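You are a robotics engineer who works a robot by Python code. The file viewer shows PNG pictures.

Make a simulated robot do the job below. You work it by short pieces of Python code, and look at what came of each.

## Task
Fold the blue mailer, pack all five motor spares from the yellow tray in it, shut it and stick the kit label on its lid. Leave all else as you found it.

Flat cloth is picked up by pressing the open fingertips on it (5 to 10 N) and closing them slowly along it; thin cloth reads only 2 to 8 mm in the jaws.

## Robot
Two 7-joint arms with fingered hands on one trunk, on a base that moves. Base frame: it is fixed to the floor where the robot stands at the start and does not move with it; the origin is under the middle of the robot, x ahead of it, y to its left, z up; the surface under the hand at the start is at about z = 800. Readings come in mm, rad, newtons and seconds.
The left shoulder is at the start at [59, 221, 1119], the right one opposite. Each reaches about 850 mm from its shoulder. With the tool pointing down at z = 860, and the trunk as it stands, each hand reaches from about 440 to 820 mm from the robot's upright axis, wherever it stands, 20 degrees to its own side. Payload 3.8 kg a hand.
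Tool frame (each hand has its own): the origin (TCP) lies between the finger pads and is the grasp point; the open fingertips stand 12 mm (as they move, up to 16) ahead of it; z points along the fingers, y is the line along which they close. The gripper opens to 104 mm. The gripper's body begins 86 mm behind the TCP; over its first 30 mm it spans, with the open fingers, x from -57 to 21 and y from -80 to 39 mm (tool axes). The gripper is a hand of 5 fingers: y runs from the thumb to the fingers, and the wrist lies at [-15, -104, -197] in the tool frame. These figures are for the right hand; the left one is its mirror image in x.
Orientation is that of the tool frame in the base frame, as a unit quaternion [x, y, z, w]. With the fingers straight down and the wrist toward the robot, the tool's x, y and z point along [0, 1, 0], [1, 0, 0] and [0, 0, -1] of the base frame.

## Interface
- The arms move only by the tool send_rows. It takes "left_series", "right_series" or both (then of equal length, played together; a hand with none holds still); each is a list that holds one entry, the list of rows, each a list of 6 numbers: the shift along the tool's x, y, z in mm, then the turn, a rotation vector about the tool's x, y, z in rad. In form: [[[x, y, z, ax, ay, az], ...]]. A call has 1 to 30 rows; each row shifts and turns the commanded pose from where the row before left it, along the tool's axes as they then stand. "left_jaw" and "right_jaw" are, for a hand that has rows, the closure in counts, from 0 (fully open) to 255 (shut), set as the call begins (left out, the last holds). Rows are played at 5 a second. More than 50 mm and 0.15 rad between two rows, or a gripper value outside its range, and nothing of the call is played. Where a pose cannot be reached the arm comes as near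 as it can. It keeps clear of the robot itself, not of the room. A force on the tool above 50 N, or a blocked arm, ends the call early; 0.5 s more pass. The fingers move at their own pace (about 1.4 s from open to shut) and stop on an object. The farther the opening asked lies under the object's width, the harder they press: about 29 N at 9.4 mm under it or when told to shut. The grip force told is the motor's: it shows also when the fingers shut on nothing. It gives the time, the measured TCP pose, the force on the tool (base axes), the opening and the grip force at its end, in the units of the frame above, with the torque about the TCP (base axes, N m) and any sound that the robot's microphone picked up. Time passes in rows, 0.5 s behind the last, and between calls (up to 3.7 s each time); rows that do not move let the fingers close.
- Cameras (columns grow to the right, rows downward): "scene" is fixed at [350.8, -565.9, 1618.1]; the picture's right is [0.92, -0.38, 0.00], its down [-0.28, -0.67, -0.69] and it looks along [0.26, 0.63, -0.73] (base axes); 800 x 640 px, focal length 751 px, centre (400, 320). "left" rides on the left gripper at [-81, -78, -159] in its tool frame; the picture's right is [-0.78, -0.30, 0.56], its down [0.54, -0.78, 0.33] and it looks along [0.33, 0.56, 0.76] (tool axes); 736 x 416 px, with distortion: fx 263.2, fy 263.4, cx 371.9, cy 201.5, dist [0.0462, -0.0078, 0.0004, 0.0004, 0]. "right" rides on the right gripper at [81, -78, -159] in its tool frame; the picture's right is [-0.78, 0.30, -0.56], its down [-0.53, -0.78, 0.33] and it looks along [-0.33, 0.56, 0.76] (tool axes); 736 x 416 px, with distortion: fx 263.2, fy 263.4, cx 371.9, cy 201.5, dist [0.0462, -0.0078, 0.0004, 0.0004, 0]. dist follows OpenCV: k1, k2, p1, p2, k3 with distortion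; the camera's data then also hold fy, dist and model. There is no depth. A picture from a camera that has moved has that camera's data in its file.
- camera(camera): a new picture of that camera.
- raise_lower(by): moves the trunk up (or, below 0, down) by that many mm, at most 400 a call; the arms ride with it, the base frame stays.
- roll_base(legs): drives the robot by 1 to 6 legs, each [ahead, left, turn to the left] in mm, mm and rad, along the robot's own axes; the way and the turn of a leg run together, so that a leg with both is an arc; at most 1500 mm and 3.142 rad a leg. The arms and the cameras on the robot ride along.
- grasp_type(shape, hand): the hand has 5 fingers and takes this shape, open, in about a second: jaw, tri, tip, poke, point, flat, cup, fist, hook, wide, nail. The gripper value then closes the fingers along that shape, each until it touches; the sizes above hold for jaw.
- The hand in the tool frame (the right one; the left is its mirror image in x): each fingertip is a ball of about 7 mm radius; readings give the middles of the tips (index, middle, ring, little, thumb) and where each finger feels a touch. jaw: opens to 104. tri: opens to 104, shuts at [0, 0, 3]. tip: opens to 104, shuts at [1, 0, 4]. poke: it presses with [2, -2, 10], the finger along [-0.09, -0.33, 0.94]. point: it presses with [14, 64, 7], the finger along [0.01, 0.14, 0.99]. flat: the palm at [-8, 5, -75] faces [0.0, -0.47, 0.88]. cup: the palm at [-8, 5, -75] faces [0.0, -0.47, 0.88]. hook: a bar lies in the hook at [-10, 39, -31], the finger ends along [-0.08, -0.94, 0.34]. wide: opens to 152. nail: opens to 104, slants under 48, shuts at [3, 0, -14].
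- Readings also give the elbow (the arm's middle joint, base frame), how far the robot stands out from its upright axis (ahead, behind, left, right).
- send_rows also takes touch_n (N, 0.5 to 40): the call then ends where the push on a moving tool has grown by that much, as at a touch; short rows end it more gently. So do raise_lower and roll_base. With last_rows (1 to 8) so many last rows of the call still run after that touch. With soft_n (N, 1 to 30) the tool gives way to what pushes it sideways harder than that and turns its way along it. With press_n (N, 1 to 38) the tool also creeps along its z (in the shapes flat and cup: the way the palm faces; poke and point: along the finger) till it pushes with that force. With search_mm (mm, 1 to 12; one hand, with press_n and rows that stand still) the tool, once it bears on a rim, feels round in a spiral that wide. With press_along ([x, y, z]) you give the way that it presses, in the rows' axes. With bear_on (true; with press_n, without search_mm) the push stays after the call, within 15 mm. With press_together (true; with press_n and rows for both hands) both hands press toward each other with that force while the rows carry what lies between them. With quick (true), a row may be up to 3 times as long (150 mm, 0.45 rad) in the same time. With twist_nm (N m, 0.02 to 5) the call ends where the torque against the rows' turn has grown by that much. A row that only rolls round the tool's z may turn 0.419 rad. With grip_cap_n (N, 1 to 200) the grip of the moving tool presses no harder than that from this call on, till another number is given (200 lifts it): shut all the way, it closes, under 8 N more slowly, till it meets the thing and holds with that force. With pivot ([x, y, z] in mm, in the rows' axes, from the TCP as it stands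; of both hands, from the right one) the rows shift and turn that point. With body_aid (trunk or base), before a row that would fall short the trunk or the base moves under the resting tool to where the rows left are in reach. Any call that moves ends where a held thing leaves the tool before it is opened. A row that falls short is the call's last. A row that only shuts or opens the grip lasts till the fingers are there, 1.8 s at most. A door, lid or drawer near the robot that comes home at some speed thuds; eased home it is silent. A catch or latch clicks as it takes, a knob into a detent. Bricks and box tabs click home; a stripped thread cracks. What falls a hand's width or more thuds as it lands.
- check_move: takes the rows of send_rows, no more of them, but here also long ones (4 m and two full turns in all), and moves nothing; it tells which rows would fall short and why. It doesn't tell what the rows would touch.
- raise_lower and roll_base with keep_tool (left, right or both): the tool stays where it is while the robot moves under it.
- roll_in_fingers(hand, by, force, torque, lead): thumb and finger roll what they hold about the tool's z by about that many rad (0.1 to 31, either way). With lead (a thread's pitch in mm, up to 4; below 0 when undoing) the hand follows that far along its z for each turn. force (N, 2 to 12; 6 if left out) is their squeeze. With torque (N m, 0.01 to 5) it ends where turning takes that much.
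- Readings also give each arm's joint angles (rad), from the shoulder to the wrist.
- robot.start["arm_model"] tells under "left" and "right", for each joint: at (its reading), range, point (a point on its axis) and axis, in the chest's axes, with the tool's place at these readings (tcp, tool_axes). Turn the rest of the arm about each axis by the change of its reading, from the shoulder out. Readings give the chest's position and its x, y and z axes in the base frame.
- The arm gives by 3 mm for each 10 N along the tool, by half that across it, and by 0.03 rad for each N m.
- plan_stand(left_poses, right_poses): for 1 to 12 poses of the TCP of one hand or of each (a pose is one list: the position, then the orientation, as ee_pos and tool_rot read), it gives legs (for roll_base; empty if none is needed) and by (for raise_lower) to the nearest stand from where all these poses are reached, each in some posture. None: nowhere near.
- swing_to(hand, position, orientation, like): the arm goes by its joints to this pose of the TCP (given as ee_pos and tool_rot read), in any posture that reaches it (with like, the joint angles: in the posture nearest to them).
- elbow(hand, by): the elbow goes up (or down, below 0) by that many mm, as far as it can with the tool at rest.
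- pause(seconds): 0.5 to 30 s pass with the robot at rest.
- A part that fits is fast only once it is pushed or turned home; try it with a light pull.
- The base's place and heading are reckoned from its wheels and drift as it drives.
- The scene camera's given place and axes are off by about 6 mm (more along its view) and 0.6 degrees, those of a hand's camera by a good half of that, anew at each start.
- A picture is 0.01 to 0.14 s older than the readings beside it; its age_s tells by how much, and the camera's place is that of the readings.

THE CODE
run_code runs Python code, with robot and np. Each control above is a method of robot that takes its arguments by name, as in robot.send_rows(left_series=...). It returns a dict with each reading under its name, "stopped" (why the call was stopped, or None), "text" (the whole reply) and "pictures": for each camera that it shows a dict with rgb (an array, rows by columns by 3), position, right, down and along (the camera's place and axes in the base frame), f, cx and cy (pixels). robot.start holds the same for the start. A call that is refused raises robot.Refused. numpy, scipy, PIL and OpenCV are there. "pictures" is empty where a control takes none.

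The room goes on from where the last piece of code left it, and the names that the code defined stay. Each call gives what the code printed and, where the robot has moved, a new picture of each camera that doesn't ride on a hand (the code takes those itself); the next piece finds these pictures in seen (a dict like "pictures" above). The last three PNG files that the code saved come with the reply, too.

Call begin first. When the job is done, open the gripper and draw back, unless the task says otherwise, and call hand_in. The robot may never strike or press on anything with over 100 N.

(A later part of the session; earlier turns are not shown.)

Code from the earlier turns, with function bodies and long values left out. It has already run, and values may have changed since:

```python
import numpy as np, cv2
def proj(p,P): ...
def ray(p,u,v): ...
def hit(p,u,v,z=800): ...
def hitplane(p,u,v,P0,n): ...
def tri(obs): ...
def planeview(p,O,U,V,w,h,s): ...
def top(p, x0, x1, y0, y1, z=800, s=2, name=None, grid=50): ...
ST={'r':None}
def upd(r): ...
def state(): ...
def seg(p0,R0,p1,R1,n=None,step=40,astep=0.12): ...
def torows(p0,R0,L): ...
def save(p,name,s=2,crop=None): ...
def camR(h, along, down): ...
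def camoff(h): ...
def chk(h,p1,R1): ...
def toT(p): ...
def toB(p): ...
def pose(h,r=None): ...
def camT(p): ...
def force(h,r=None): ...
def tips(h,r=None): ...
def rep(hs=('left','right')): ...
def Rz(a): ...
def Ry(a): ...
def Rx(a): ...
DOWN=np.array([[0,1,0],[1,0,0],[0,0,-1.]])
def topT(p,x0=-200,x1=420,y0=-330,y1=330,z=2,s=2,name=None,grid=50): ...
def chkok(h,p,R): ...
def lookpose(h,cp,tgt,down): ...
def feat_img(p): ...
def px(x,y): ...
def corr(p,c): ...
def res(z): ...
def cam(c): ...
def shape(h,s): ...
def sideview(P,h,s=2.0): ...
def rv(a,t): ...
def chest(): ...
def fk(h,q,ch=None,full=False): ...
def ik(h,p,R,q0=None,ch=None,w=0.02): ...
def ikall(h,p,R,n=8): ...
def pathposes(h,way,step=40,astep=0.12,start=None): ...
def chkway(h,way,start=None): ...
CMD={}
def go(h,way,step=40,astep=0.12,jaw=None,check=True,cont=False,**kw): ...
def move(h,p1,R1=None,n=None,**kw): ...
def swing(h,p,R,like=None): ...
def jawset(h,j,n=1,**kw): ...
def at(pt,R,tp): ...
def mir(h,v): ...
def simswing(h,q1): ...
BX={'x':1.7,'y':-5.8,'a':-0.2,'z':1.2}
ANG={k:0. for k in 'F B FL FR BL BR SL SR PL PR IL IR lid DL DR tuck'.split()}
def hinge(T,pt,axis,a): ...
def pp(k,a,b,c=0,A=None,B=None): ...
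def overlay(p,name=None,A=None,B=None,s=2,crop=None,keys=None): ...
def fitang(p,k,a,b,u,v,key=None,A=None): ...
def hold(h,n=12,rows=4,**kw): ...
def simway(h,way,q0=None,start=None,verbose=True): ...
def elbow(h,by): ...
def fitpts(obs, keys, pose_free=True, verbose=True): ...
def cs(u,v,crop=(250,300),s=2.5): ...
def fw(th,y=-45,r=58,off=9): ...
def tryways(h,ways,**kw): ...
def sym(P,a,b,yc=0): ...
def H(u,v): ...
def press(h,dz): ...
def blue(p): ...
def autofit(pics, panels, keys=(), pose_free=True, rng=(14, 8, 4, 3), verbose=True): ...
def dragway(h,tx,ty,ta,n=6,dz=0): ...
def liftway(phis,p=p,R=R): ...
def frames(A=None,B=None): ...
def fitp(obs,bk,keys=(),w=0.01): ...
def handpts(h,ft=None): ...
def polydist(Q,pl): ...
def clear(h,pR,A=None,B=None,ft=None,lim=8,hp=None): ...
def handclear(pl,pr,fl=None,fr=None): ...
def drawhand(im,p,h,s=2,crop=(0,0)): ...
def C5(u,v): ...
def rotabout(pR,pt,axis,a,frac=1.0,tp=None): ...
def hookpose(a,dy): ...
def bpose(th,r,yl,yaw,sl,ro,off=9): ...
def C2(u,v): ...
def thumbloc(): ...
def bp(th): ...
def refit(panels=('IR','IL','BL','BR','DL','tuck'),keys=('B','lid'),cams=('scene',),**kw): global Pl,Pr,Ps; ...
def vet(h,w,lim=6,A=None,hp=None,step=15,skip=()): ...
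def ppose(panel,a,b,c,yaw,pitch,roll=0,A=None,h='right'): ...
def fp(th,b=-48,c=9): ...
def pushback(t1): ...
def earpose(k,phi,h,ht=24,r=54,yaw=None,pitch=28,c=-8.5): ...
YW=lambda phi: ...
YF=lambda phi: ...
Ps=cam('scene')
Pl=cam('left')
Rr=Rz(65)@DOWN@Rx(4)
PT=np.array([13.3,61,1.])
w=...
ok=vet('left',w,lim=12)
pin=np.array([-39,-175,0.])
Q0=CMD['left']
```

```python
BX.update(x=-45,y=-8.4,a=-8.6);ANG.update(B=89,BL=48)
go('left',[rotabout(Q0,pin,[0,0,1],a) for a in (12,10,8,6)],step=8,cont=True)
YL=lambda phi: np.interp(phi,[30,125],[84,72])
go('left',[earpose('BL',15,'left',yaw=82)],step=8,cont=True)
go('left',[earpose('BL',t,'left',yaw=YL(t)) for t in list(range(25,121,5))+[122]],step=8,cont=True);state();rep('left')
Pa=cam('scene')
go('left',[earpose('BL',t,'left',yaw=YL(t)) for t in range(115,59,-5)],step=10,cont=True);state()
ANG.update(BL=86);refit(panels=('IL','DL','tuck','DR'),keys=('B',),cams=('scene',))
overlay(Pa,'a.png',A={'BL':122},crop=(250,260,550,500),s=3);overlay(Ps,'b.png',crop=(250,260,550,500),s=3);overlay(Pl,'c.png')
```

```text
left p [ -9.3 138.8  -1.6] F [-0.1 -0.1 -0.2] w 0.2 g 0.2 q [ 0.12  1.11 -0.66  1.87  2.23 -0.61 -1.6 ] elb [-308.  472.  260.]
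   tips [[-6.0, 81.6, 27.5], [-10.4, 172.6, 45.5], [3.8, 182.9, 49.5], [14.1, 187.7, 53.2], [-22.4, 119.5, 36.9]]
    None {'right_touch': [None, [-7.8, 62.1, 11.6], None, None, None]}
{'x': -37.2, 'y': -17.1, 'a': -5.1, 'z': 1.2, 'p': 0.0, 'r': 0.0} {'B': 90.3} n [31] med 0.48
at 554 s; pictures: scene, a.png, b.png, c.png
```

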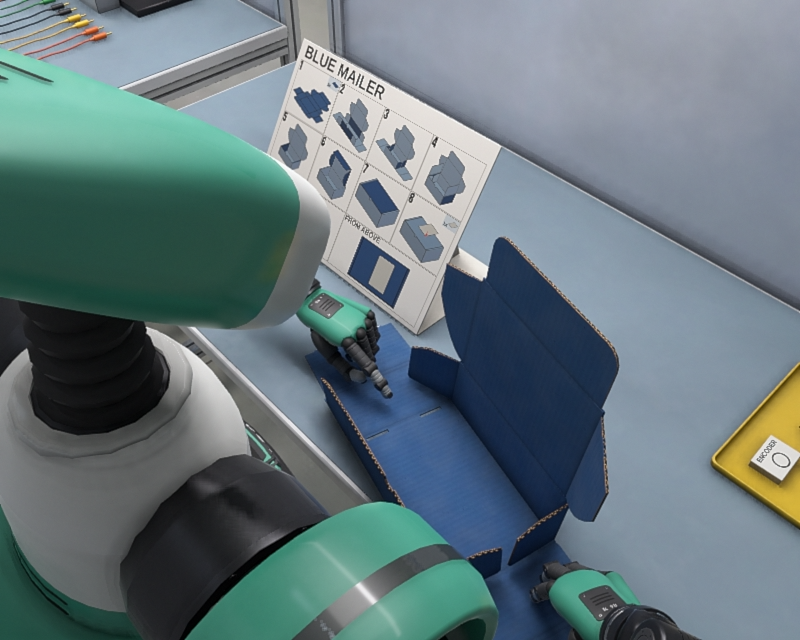

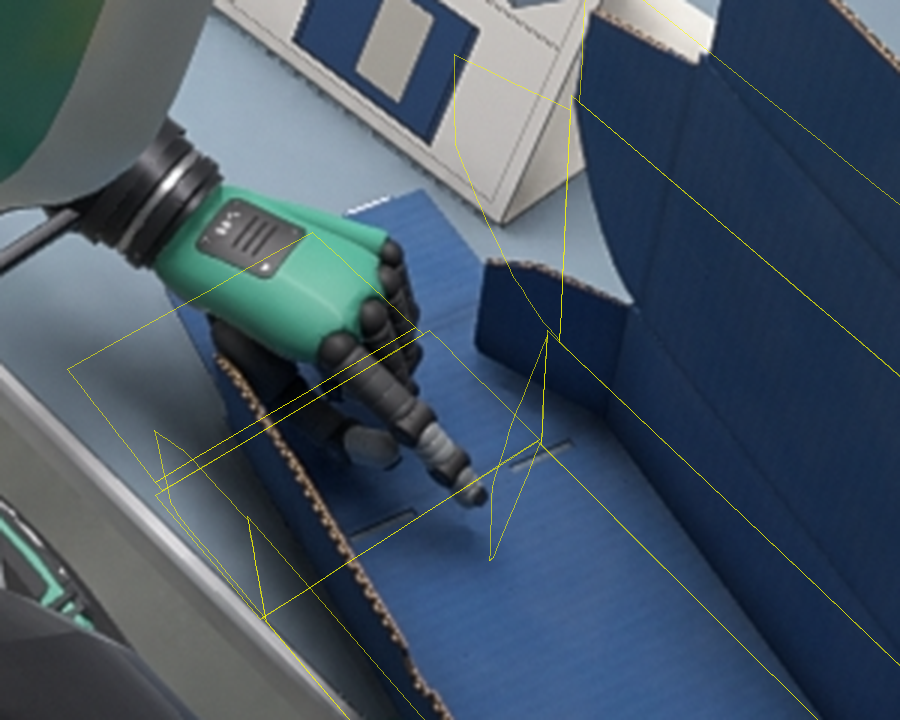

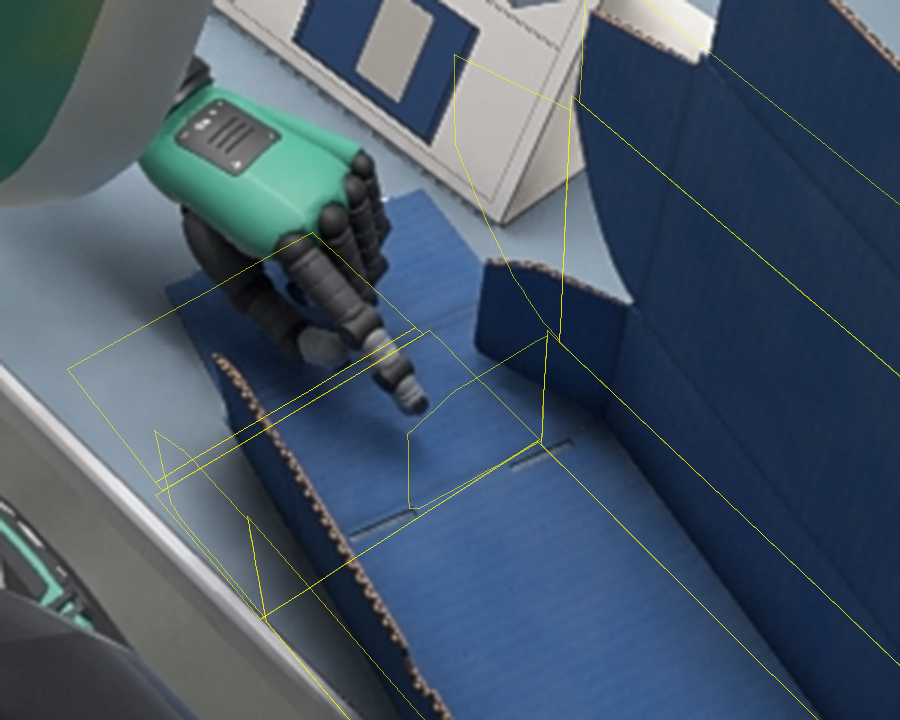

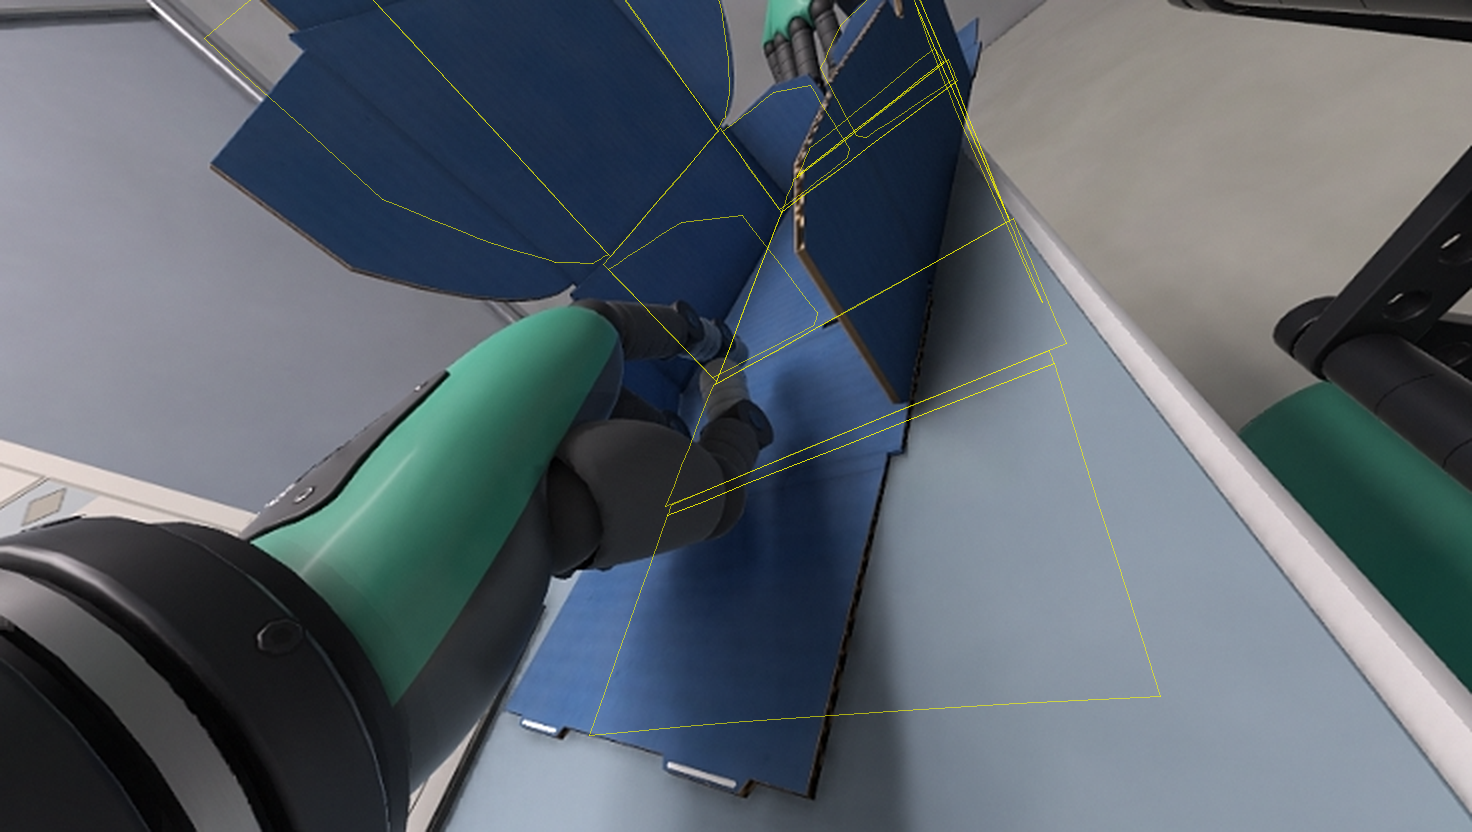

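```python
Ps=cam('scene'); Pl=cam('left'); Pr=cam('right')
save(Ps,'s.png',2,(200,150,700,550))
save(Pl,'l.png',2); save(Pr,'r.png',2)
print(BX,ANG)
rep('left');rep('right')
import inspect
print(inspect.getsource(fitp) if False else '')
```

```text
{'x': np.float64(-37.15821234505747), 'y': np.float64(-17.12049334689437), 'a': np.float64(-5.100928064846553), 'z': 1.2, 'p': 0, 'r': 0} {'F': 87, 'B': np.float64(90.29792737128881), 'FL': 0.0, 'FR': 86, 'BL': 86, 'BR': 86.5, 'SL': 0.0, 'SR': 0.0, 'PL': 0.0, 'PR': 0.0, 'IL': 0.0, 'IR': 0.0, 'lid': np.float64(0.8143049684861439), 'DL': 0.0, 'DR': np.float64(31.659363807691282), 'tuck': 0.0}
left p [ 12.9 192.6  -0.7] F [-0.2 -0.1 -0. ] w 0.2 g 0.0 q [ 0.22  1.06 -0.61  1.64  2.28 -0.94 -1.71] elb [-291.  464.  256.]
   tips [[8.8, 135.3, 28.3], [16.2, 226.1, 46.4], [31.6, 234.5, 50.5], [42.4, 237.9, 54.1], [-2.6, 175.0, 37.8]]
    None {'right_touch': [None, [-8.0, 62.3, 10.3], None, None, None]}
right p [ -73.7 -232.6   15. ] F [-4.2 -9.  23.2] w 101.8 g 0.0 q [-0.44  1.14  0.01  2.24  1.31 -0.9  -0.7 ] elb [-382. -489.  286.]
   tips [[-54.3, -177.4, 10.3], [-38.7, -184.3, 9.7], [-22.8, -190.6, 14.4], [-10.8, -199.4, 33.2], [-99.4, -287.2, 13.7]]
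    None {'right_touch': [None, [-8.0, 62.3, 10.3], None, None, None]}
at 554 s; pictures: s.png, l.png, r.png
```

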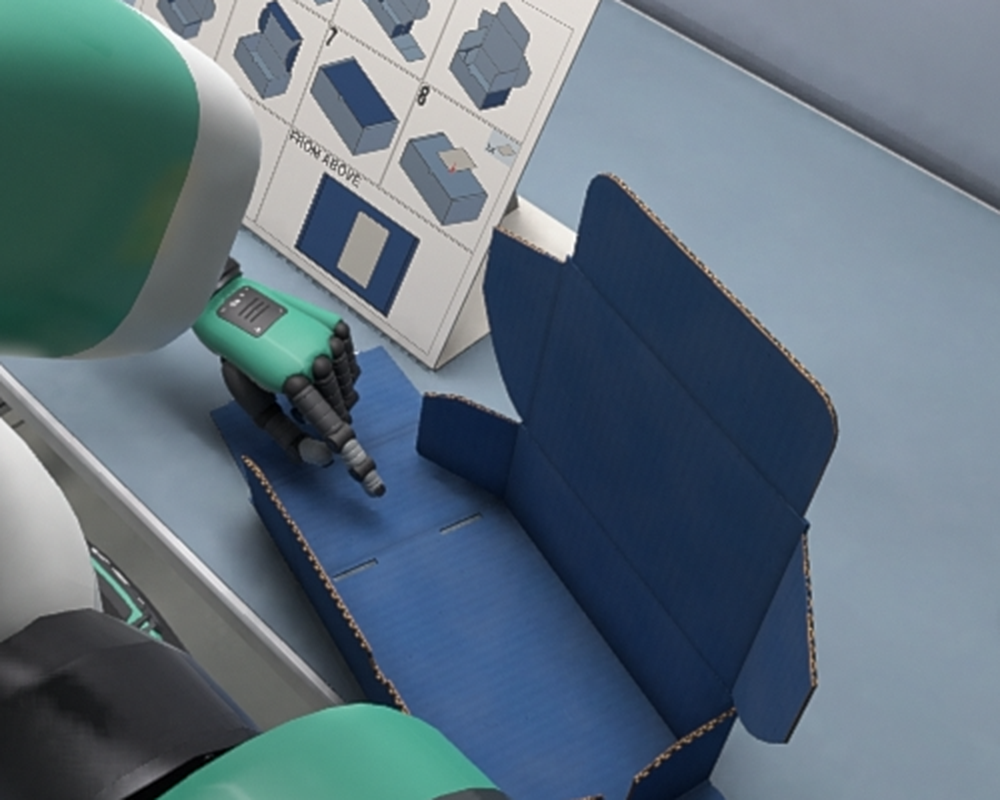

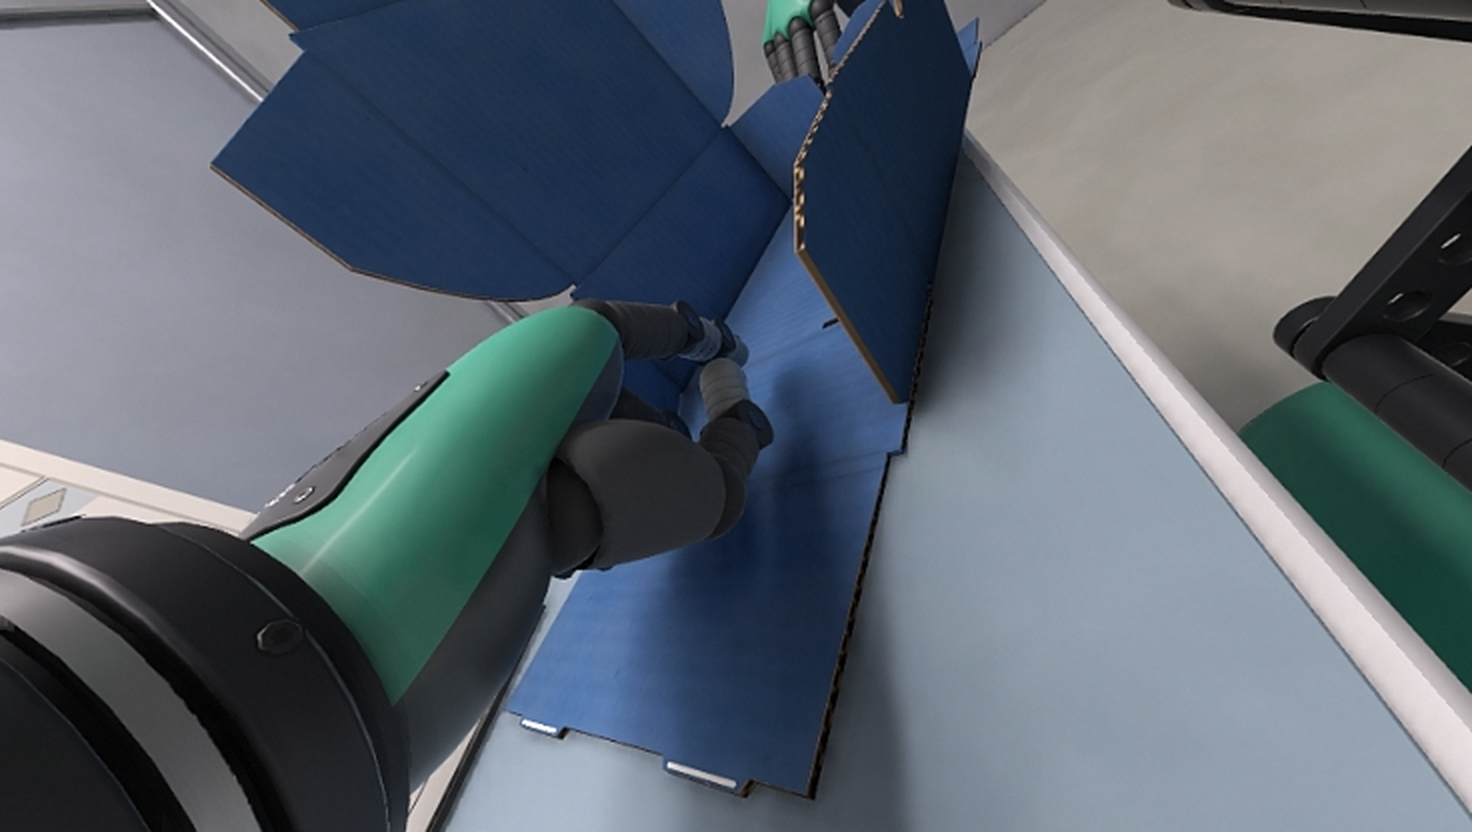

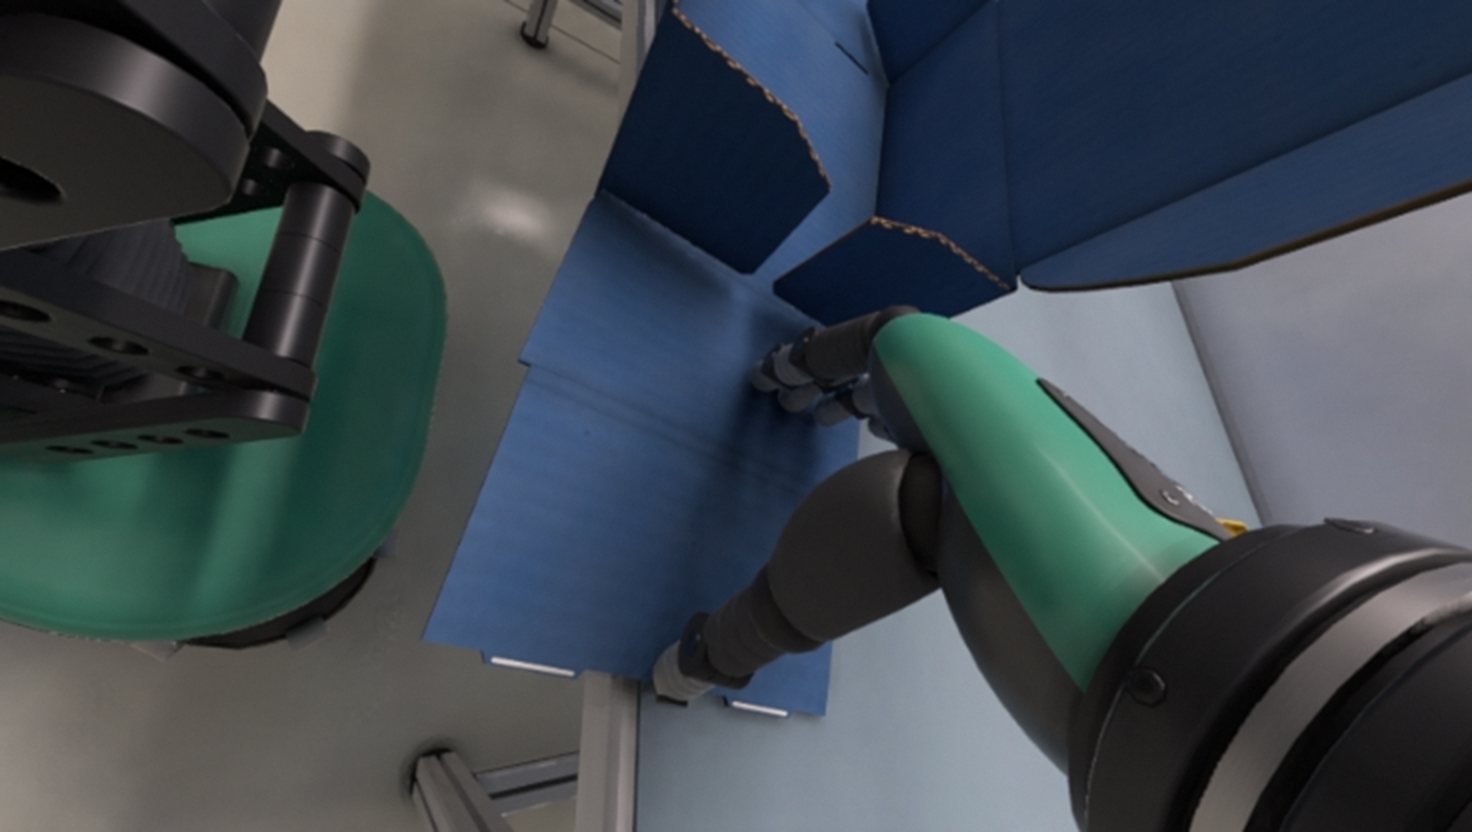

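```python
ANG['BL']=30
obs=[(Ps,'base',39.5,115,*cs(461,524,(200,150),2)),(Ps,'base',-39.5,115,*cs(355,570,(200,150),2)),
(Ps,'IL',-71,80,*cs(211,413,(200,150),2)),(Ps,'IL',71,80,*cs(382,347,(200,150),2)),
(Ps,'DL',117,72,*cs(494,229,(200,150),2)),(Ps,'BL',62,72.5,*cs(424,394,(200,150),2)),(Ps,'FL',-62,72.5,*cs(244,457,(200,150),2)),
(Pl,'IL',-71,80,*H(812,797)),(Pl,'IL',71,80,*H(508,710)),(Pl,'DL',117,72,*H(212,166)),(Pl,'FL',-62,72.5,*H(800,250)),
(Pr,'IR',-71,-80,*H(423,638)),(Pr,'IR',71,-80,*H(826,715)),(Pr,'SR',-78,-82,*H(519,361)),(Pr,'FR',-62,-72.5,*H(829,187)),(Pr,'BR',62,-72.5,*H(874,220))]
fitp(obs,['x','y','a'],['F','B','BL','FL','FR','BR','DL','lid'])
overlay(Ps,'s.png',crop=(200,150,700,550));overlay(Pl,'l.png');overlay(Pr,'r.png')
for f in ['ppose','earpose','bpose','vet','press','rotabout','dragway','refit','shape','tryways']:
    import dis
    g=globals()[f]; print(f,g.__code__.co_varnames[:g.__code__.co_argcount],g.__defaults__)
```

```text
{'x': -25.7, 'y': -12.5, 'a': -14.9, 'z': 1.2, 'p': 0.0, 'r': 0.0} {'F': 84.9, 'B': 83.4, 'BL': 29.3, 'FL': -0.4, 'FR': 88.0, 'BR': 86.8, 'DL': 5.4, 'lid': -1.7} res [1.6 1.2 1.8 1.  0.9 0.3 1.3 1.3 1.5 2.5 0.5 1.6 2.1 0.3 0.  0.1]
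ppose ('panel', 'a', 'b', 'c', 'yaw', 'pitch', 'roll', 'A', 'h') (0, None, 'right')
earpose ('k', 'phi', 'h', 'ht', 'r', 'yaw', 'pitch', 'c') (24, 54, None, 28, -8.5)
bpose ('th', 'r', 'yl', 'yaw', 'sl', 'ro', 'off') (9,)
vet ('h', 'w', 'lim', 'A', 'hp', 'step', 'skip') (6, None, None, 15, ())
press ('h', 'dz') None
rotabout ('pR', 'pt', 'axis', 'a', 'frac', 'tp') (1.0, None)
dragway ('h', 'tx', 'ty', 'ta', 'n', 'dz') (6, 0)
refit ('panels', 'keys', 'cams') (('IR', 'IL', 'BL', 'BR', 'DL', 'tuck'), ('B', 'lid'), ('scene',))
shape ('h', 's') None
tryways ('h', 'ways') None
at 554 s; pictures: s.png, l.png, r.png
```

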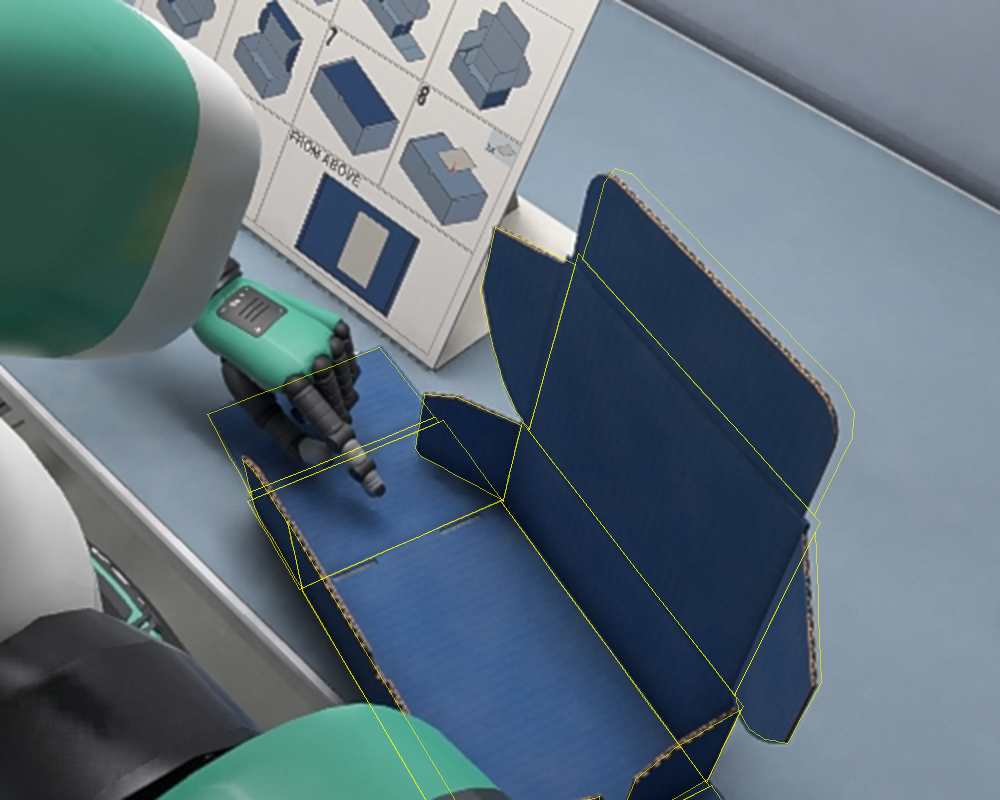

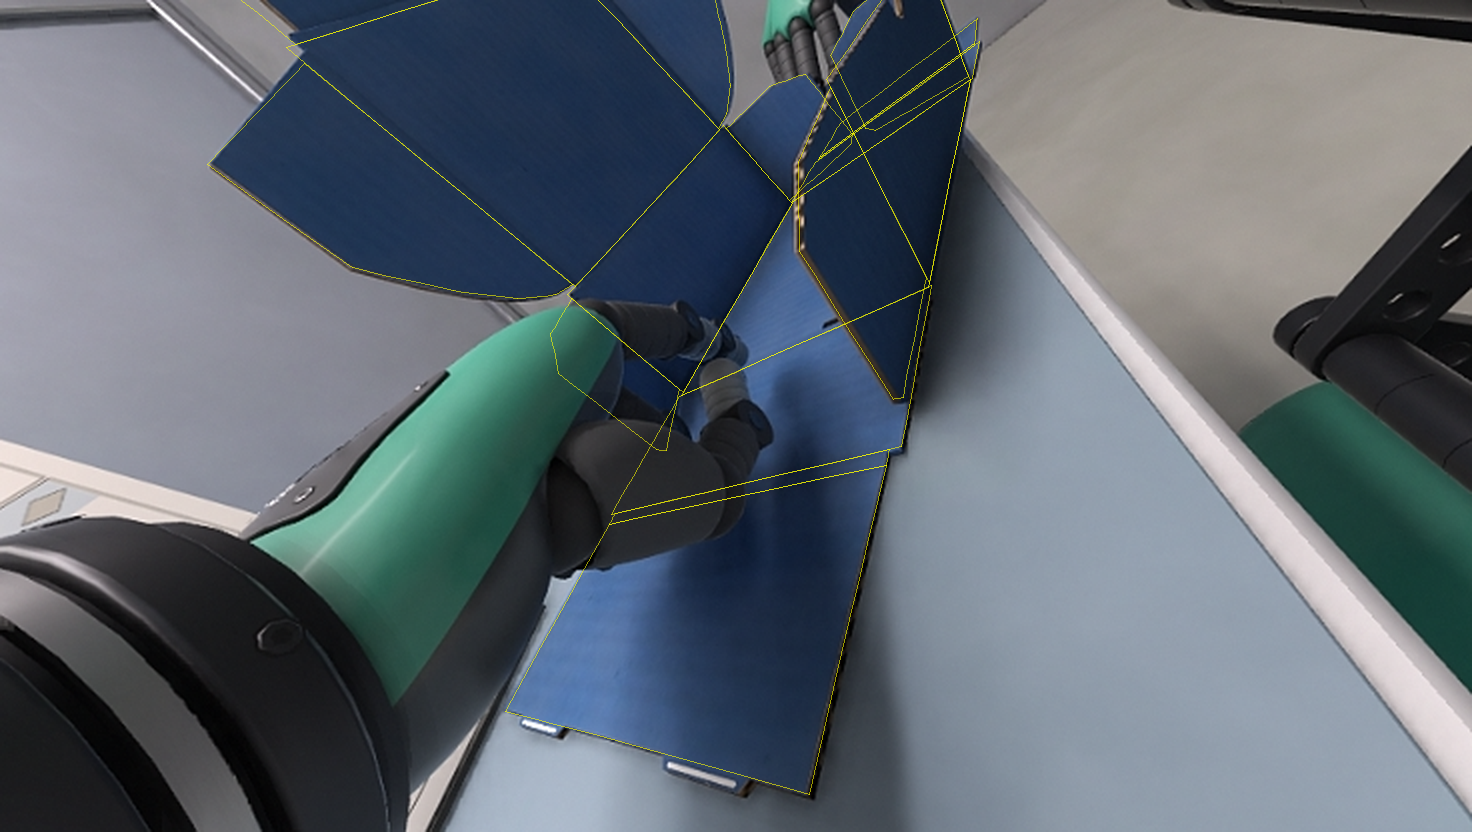

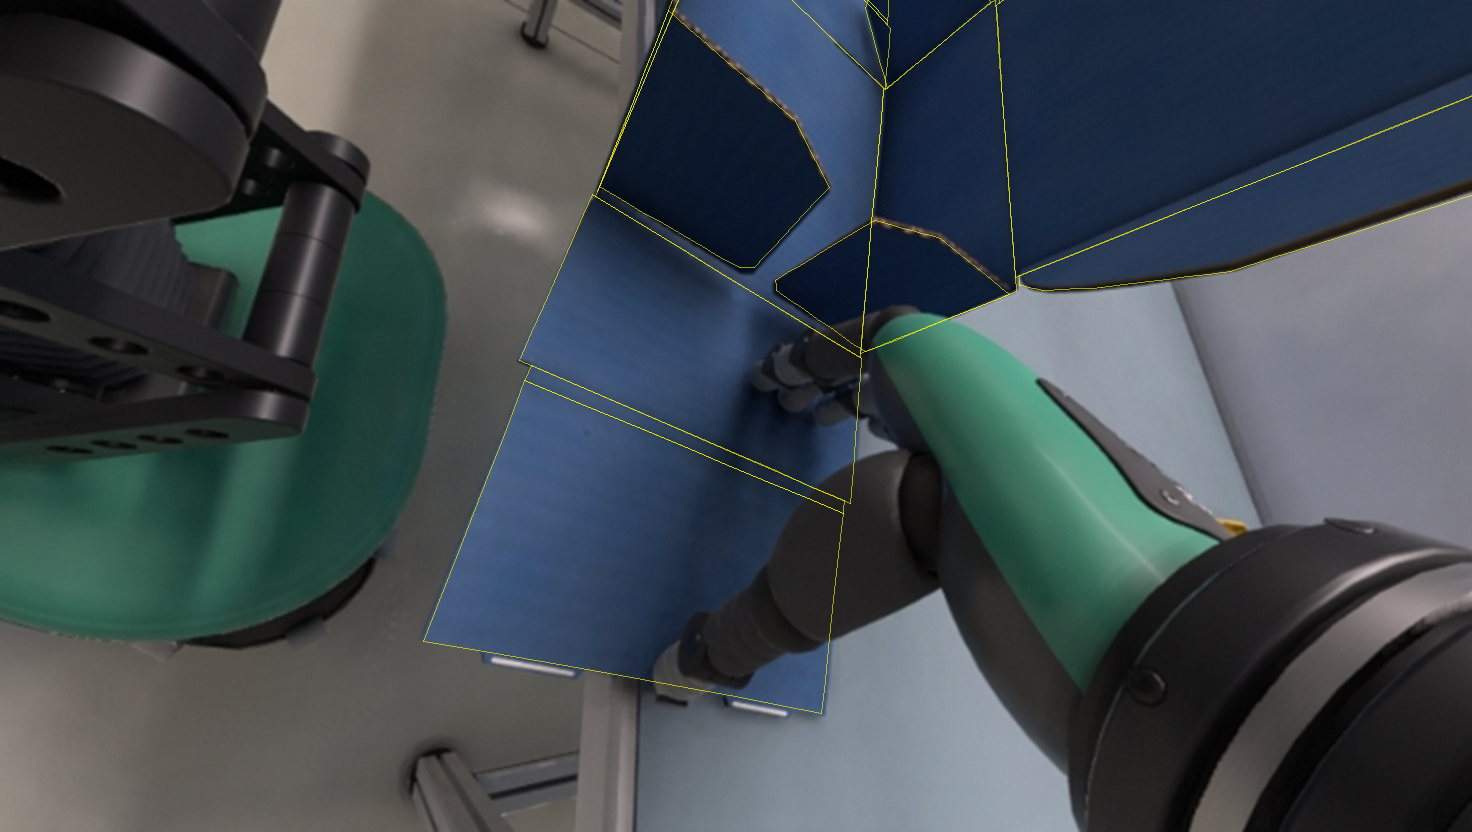

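```python
ANG.update(B=84.5,lid=-0.5,DL=1)
def FR_(yaw,pitch,roll=0): return Rz(yaw)@Ry(-(90-pitch))@DOWN@Rz(roll)
print(PT, ST['r']['left_fingertips'])
PTL=np.array(ST['r']['left_fingertips'][0])
p,R=pose('left');print(R.round(2))
PIN=np.array([-38,-183.,0])
def boxrot(a,B0=None):
    B0=B0 or dict(BX);d=a-B0['a'];c=Rz(d)@(np.array([B0['x'],B0['y'],0])-PIN)+PIN
    return dict(x=c[0],y=c[1],a=a)
print(boxrot(0))
for yaw in(-60,-75,-90,-105):
  for pitch in (45,55,65,75):
    out=[]
    for a in(-14.9,0):
        B=boxrot(a);pt=pp('base',-66,92,17,B=B);pR=at(pt,FR_(yaw+a*0.5,pitch),PTL)
        q,e,m=ik('left',*pR)
        out.append((clear('left',pR,B=B,lim=5),round(e),round(m,2)))
    print(yaw,pitch,out)
```

```text
[13.3 61.   1. ] [[-13.7, 62.8, 0.1], [9.2, -6.9, -56.8], [25.8, -10.0, -62.9], [37.1, -9.7, -66.8], [-18.1, 30.9, -27.4]]
[[ 0.99  0.15  0.08]
 [ 0.17 -0.87 -0.46]
 [ 0.01  0.46 -0.89]]
{'x': np.float64(-70.00643925163206), 'y': np.float64(-15.06217947333218), 'a': 0}
-60 45 [({'idx-F': -9, 'mid-FL': -10, 'idx-FL': -7, 'palm-FL': -13, 'ring-FL': -9, 'lit-FL': -8, 'mid-SL': -1, 'ring-SL': -5, 'lit-SL': -3, 'mid-table': -8, 'cuff-table': -10, 'thb-table': -9, 'ring-table': -6, 'lit-table': -1}, 0, np.float64(0.73)), ({'idx-F': -8, 'mid-FL': -10, 'idx-FL': -10, 'palm-FL': -14, 'thb-FL': 4, 'ring-FL': -8, 'lit-FL': 3, 'mid-SL': -7, 'ring-SL': -9, 'lit-SL': -3, 'lit-PL': 3}, 0, np.float64(0.41))]
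-60 55 [({'idx-F': -9, 'mid-FL': -11, 'idx-FL': -9, 'palm-FL': -14, 'ring-FL': -9, 'lit-FL': -7, 'mid-table': 4, 'thb-table': 1}, 0, np.float64(0.58)), ({'idx-F': -8, 'mid-FL': -9, 'idx-FL': -10, 'palm-FL': -13, 'thb-FL': 3, 'ring-FL': -7, 'lit-FL': 4, 'mid-SL': 3}, 0, np.float64(0.32))]
-60 65 [({'idx-F': -11, 'mid-FL': -9, 'idx-FL': -11, 'palm-FL': -13, 'ring-FL': -10, 'lit-FL': -6}, 0, np.float64(0.44)), ({'idx-F': -7, 'thb-F': 4, 'mid-FL': -9, 'idx-FL': -11, 'palm-FL': -11, 'thb-FL': 2, 'ring-FL': -5}, 0, np.float64(0.23))]
-60 75 [({'idx-F': -8, 'thb-F': 4, 'mid-FL': -9, 'idx-FL': -11, 'palm-FL': -4, 'thb-FL': 4, 'ring-FL': -9, 'lit-FL': -4}, 0, np.float64(0.32)), ({'idx-F': -5, 'thb-F': 1, 'mid-FL': -9, 'idx-FL': -8, 'palm-FL': -5, 'thb-FL': 0, 'ring-FL': -1}, 1, np.float64(0.1))]
-75 45 [({'idx-F': -5, 'mid-FL': -8, 'idx-FL': -11, 'palm-FL': -10, 'thb-FL': -1, 'ring-FL': 4, 'mid-SL': -8, 'thb-SL': 2, 'ring-SL': -9, 'lit-SL': -3, 'ring-PL': 3, 'lit-PL': 3, 'palm-IL': 5, 'mid-table': -8, 'cuff-table': -10, 'thb-table': -9, 'ring-table': -6, 'lit-table': -1}, 0, np.float64(0.65)), ({'idx-F': -1, 'mid-FL': 2, 'idx-FL': -7, 'palm-FL': -14, 'thb-FL': -6, 'mid-SL': -8, 'thb-SL': -5, 'ring-SL': -9, 'lit-SL': -3, 'ring-PL': 4, 'lit-PL': 5, 'palm-IL': 4, 'cuff-IL': -7, 'ring-table': -1, 'lit-table': -1}, 0, np.float64(0.6))]
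-75 55 [({'idx-F': -4, 'thb-F': 5, 'mid-FL': -9, 'idx-FL': -11, 'palm-FL': -10, 'thb-FL': -1, 'mid-SL': 2, 'mid-table': 4, 'thb-table': 1}, 0, np.float64(0.75)), ({'idx-F': 0, 'thb-F': 5, 'mid-FL': 3, 'idx-FL': -4, 'palm-FL': -15, 'thb-FL': -6, 'mid-SL': 2, 'thb-SL': 1}, 0, np.float64(0.49))]
-75 65 [({'idx-F': -3, 'thb-F': 3, 'mid-FL': -6, 'idx-FL': -8, 'palm-FL': -14, 'thb-FL': -2}, 0, np.float64(0.61)), ({'idx-F': 1, 'thb-F': 3, 'idx-FL': -1, 'palm-FL': -8, 'thb-FL': -7}, 0, np.float64(0.34))]
-75 75 [({'idx-F': -1, 'thb-F': 0, 'mid-FL': -3, 'idx-FL': -3, 'palm-FL': -4, 'thb-FL': -4}, 0, np.float64(0.48)), ({'idx-F': 2, 'thb-F': 1, 'idx-FL': 2, 'palm-FL': 1, 'thb-FL': -10}, 0, np.float64(0.22))]
-90 45 [({'idx-F': 3, 'idx-FL': 2, 'palm-FL': -3, 'thb-FL': -12, 'mid-SL': -8, 'thb-SL': -11, 'ring-SL': -9, 'lit-SL': -3, 'thb-PL': -2, 'palm-IL': 4, 'cuff-IL': -12, 'thb-IL': 0, 'mid-table': -8, 'cuff-table': -10, 'thb-table': -9, 'ring-table': -6, 'lit-table': -1}, 0, np.float64(0.51)), ({'idx-F': 3, 'thb-FL': -2, 'mid-SL': -8, 'thb-SL': -11, 'ring-SL': -9, 'lit-SL': -3, 'thb-PL': -2, 'palm-IL': 4, 'cuff-IL': -12, 'thb-IL': 0, 'mid-table': -7, 'cuff-table': -10, 'ring-table': -6, 'lit-table': -1}, 0, np.float64(0.68))]
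-90 55 [({'idx-F': 3, 'idx-FL': 3, 'palm-FL': -2, 'thb-FL': -11, 'mid-SL': 2, 'thb-SL': -1, 'mid-table': 4, 'thb-table': 1}, 0, np.float64(0.63)), ({'idx-F': 3, 'thb-FL': -1, 'mid-SL': 2, 'thb-SL': -1, 'mid-table': 4}, 0, np.float64(0.63))]
-90 65 [({'idx-F': 3, 'idx-FL': 4, 'palm-FL': 2, 'thb-FL': -9}, 0, np.float64(0.74)), ({'idx-F': 3, 'thb-FL': 0}, 0, np.float64(0.48))]
-90 75 [({'idx-F': 3, 'thb-F': 3, 'thb-FL': -7}, 0, np.float64(0.65)), ({'idx-F': 3, 'thb-FL': 1}, 0, np.float64(0.35))]
-105 45 [({'idx-F': 3, 'thb-FL': 4, 'mid-SL': -8, 'thb-SL': -11, 'ring-SL': -9, 'lit-SL': -3, 'thb-PL': -2, 'palm-IL': 4, 'cuff-IL': -12, 'thb-IL': 1, 'mid-table': -8, 'cuff-table': -10, 'thb-table': -9, 'ring-table': -6, 'lit-table': -1}, 0, np.float64(0.35)), ({'idx-F': 3, 'mid-SL': -8, 'thb-SL': -11, 'ring-SL': -9, 'lit-SL': -3, 'thb-PL': -1, 'palm-IL': 4, 'cuff-IL': -12, 'thb-IL': 2, 'mid-table': -8, 'cuff-table': -10, 'thb-table': -8, 'ring-table': -6, 'lit-table': -1}, 0, np.float64(0.53))]
-105 55 [({'idx-F': 3, 'mid-SL': 2, 'thb-SL': -1, 'mid-table': 4, 'thb-table': 1}, 0, np.float64(0.48)), ({'idx-F': 3, 'mid-SL': 2, 'thb-SL': -1, 'mid-table': 4, 'thb-table': 5}, 0, np.float64(0.65))]
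-105 65 [({'idx-F': 3}, 0, np.float64(0.6)), ({'idx-F': 3}, 0, np.float64(0.64))]
-105 75 [({'idx-F': 3}, 0, np.float64(0.7)), ({'idx-F': 3}, 0, np.float64(0.49))]
at 554 s; pictures: none, as the robot has not moved
```

```python
B0=dict(BX)
w=[at(pp('base',-20,125,30),FR_(-100,65),PTL),at(pp('base',-50,95,22),FR_(-112,68),PTL),at(pp('base',-63,92,18),FR_(-112,68),PTL)]
print(vet('left',w))
w2=[at(pp('base',-68.5,92,18,B=boxrot(a,B0)),FR_(-105+a*0.5,68),PTL) for a in np.linspace(-14.9,0.5,7)]
print([handclear(x,pose('right')) for x in w2])
go('left',w,step=25)
go('left',w2,step=8,cont=True)
rep()
BX.update(boxrot(0.5,B0))
Ps=cam('scene');Pl=cam('left');Pr=cam('right')
overlay(Ps,'s.png',crop=(200,150,700,550));overlay(Pl,'l.png');overlay(Pr,'r.png')
```

```text
True
[257, 256, 256, 255, 254, 254, 253]
left p [-111.6  130.4   -3.8] F [2.9 0.5 1.1] w 0.2 g 0.1 q [ 0.23  1.12 -0.79  1.94  2.04 -1.02 -1.66] elb [-295.  473.  266.]
   tips [[-139.5, 77.5, 19.9], [-95.5, 155.2, 46.0], [-78.1, 156.0, 50.5], [-66.9, 154.3, 54.2], [-133.7, 117.6, 33.4]]
right p [ -73.3 -228.6   17.1] F [-1.9  0.8 22.3] w 101.8 g 0.1 q [-0.42  1.13 -0.01  2.24  1.3  -0.9  -0.7 ] elb [-380. -490.  284.]
   tips [[-54.1, -171.8, 12.1], [-41.2, -185.6, 10.2], [-22.4, -186.5, 16.3], [-10.4, -195.3, 35.0], [-98.8, -283.3, 16.0]]
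    None {'left_touch': [[-18.4, 68.1, 5.1], None, None, None, None], 'right_touch': [None, [-10.0, 53.9, 12.3], None, None, None]}
at 558 s; pictures: scene, s.png, l.png, r.png
```

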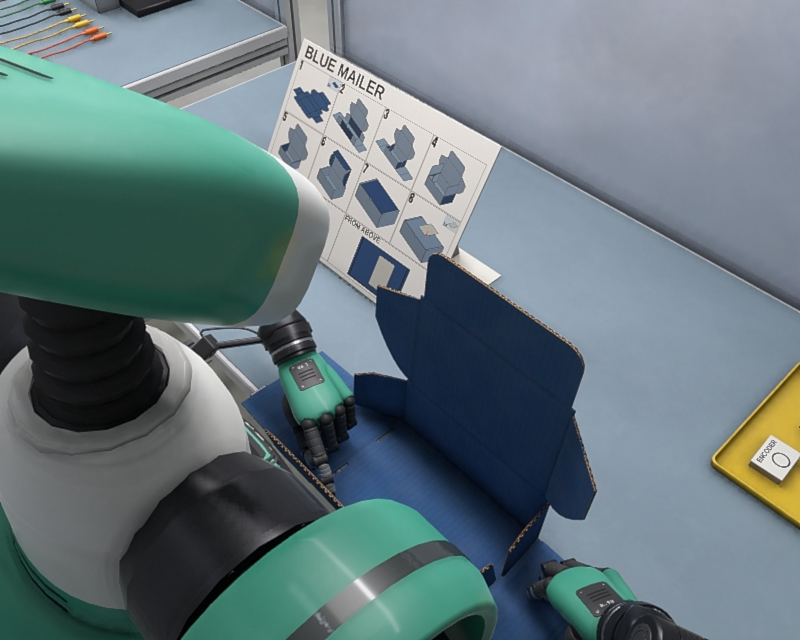

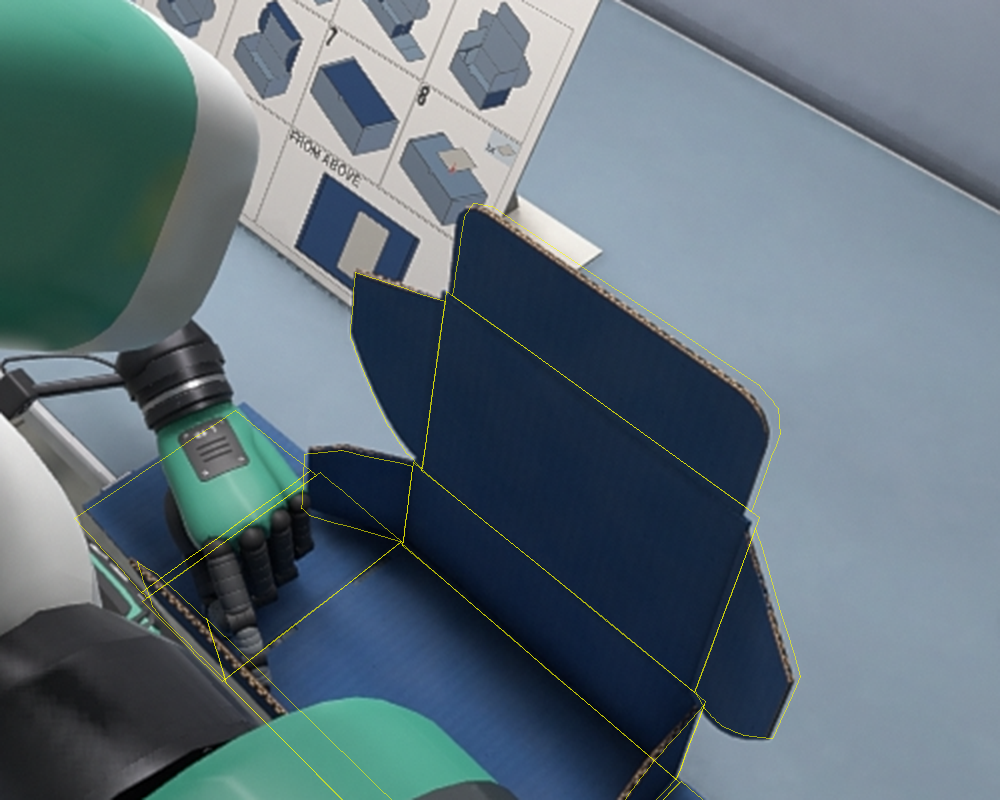

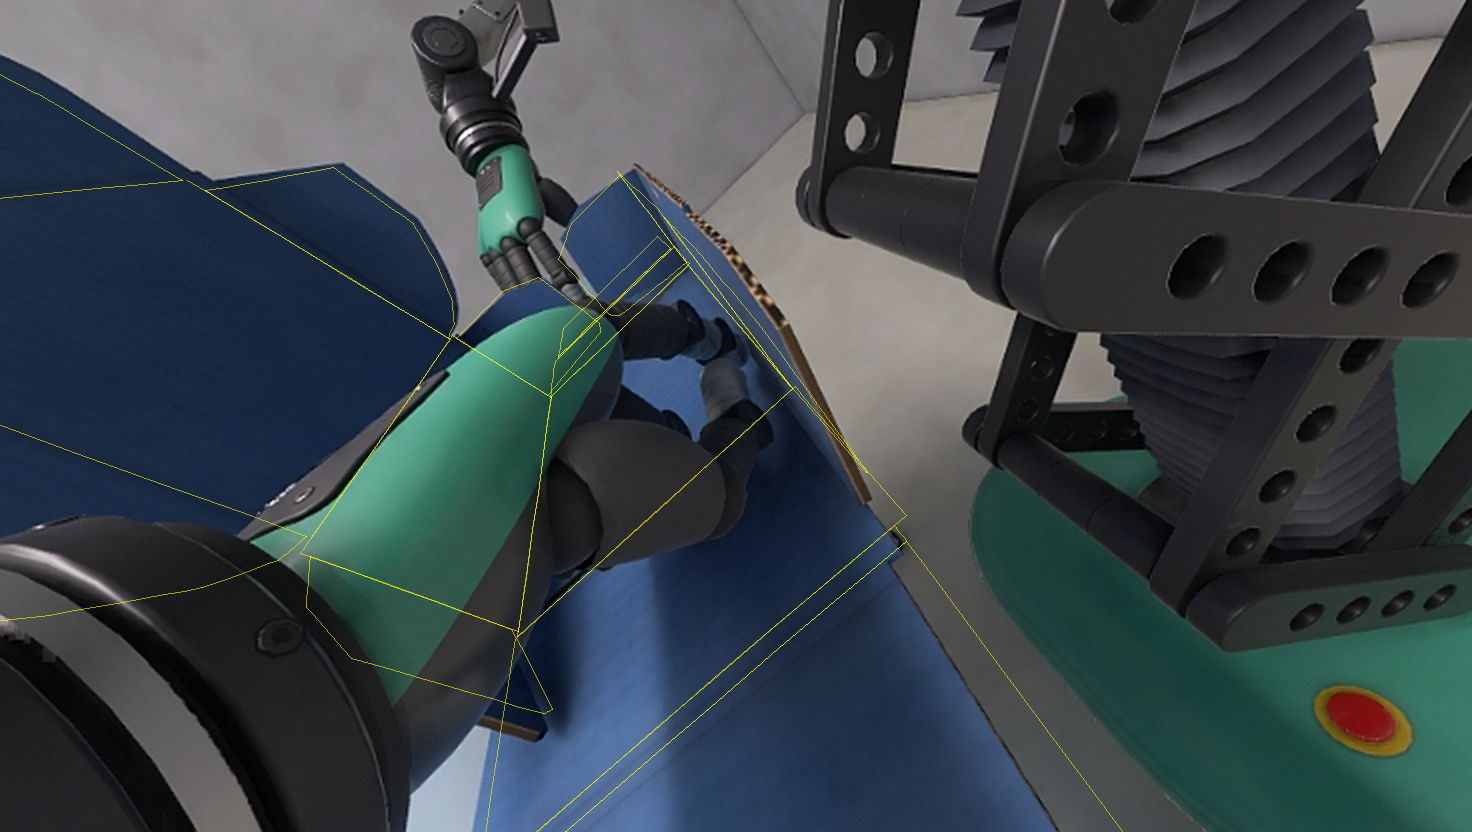

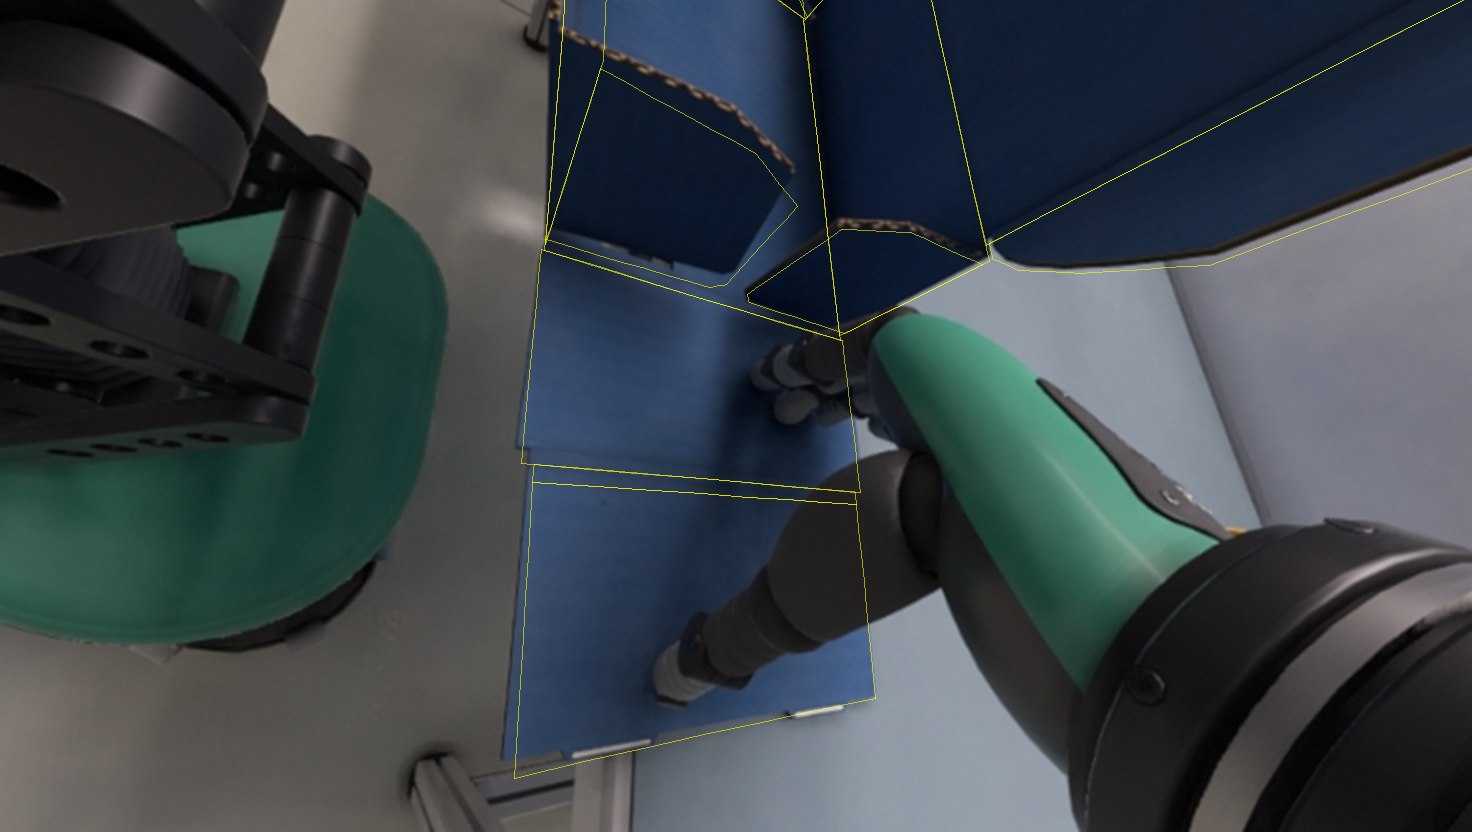

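```python
p,R=pose('left')
go('left',[(p+[14,0,4],R),(p+[25,15,70],R),(p+[30,70,130],R)],step=20)
rep()
Ps=cam('scene');Pl=cam('left');Pr=cam('right')
autofit([Ps,Pl,Pr],['IL','IR','SL','SR','DL','tuck'],['B'])
overlay(Ps,'s.png',crop=(200,150,700,550));overlay(Pl,'l.png');overlay(Pr,'r.png')
```

```text
left p [-83.6 198.8 128.2] F [-1.   0.6  0.3] w 96.3 g 0.0 q [ 0.3   1.45 -0.59  2.05  2.39 -1.18 -1.66] elb [-304.  507.  361.]
   tips [[-112.3, 146.8, 151.6], [-67.3, 223.4, 178.1], [-49.9, 224.0, 182.5], [-38.7, 222.2, 186.2], [-105.8, 186.1, 165.3]]
right p [ -74.2 -232.2   16.4] F [-6.1 -8.9 23.8] w 103.3 g 0.1 q [-0.44  1.14  0.    2.24  1.31 -0.9  -0.7 ] elb [-379. -485.  288.]
   tips [[-55.0, -175.4, 11.4], [-39.5, -184.3, 11.1], [-23.3, -190.2, 15.6], [-11.3, -199.0, 34.3], [-99.9, -286.8, 15.3]]
    None {'right_touch': [None, [-7.9, 59.9, 11.7], None, None, None]}
{'x': -68.1, 'y': -12.7, 'a': -0.9, 'z': 1.2, 'p': 0.0, 'r': 0.0} {'B': 86.9} n [156, 114, 55] med 0.99
at 561 s; pictures: scene, s.png, l.png, r.png
```

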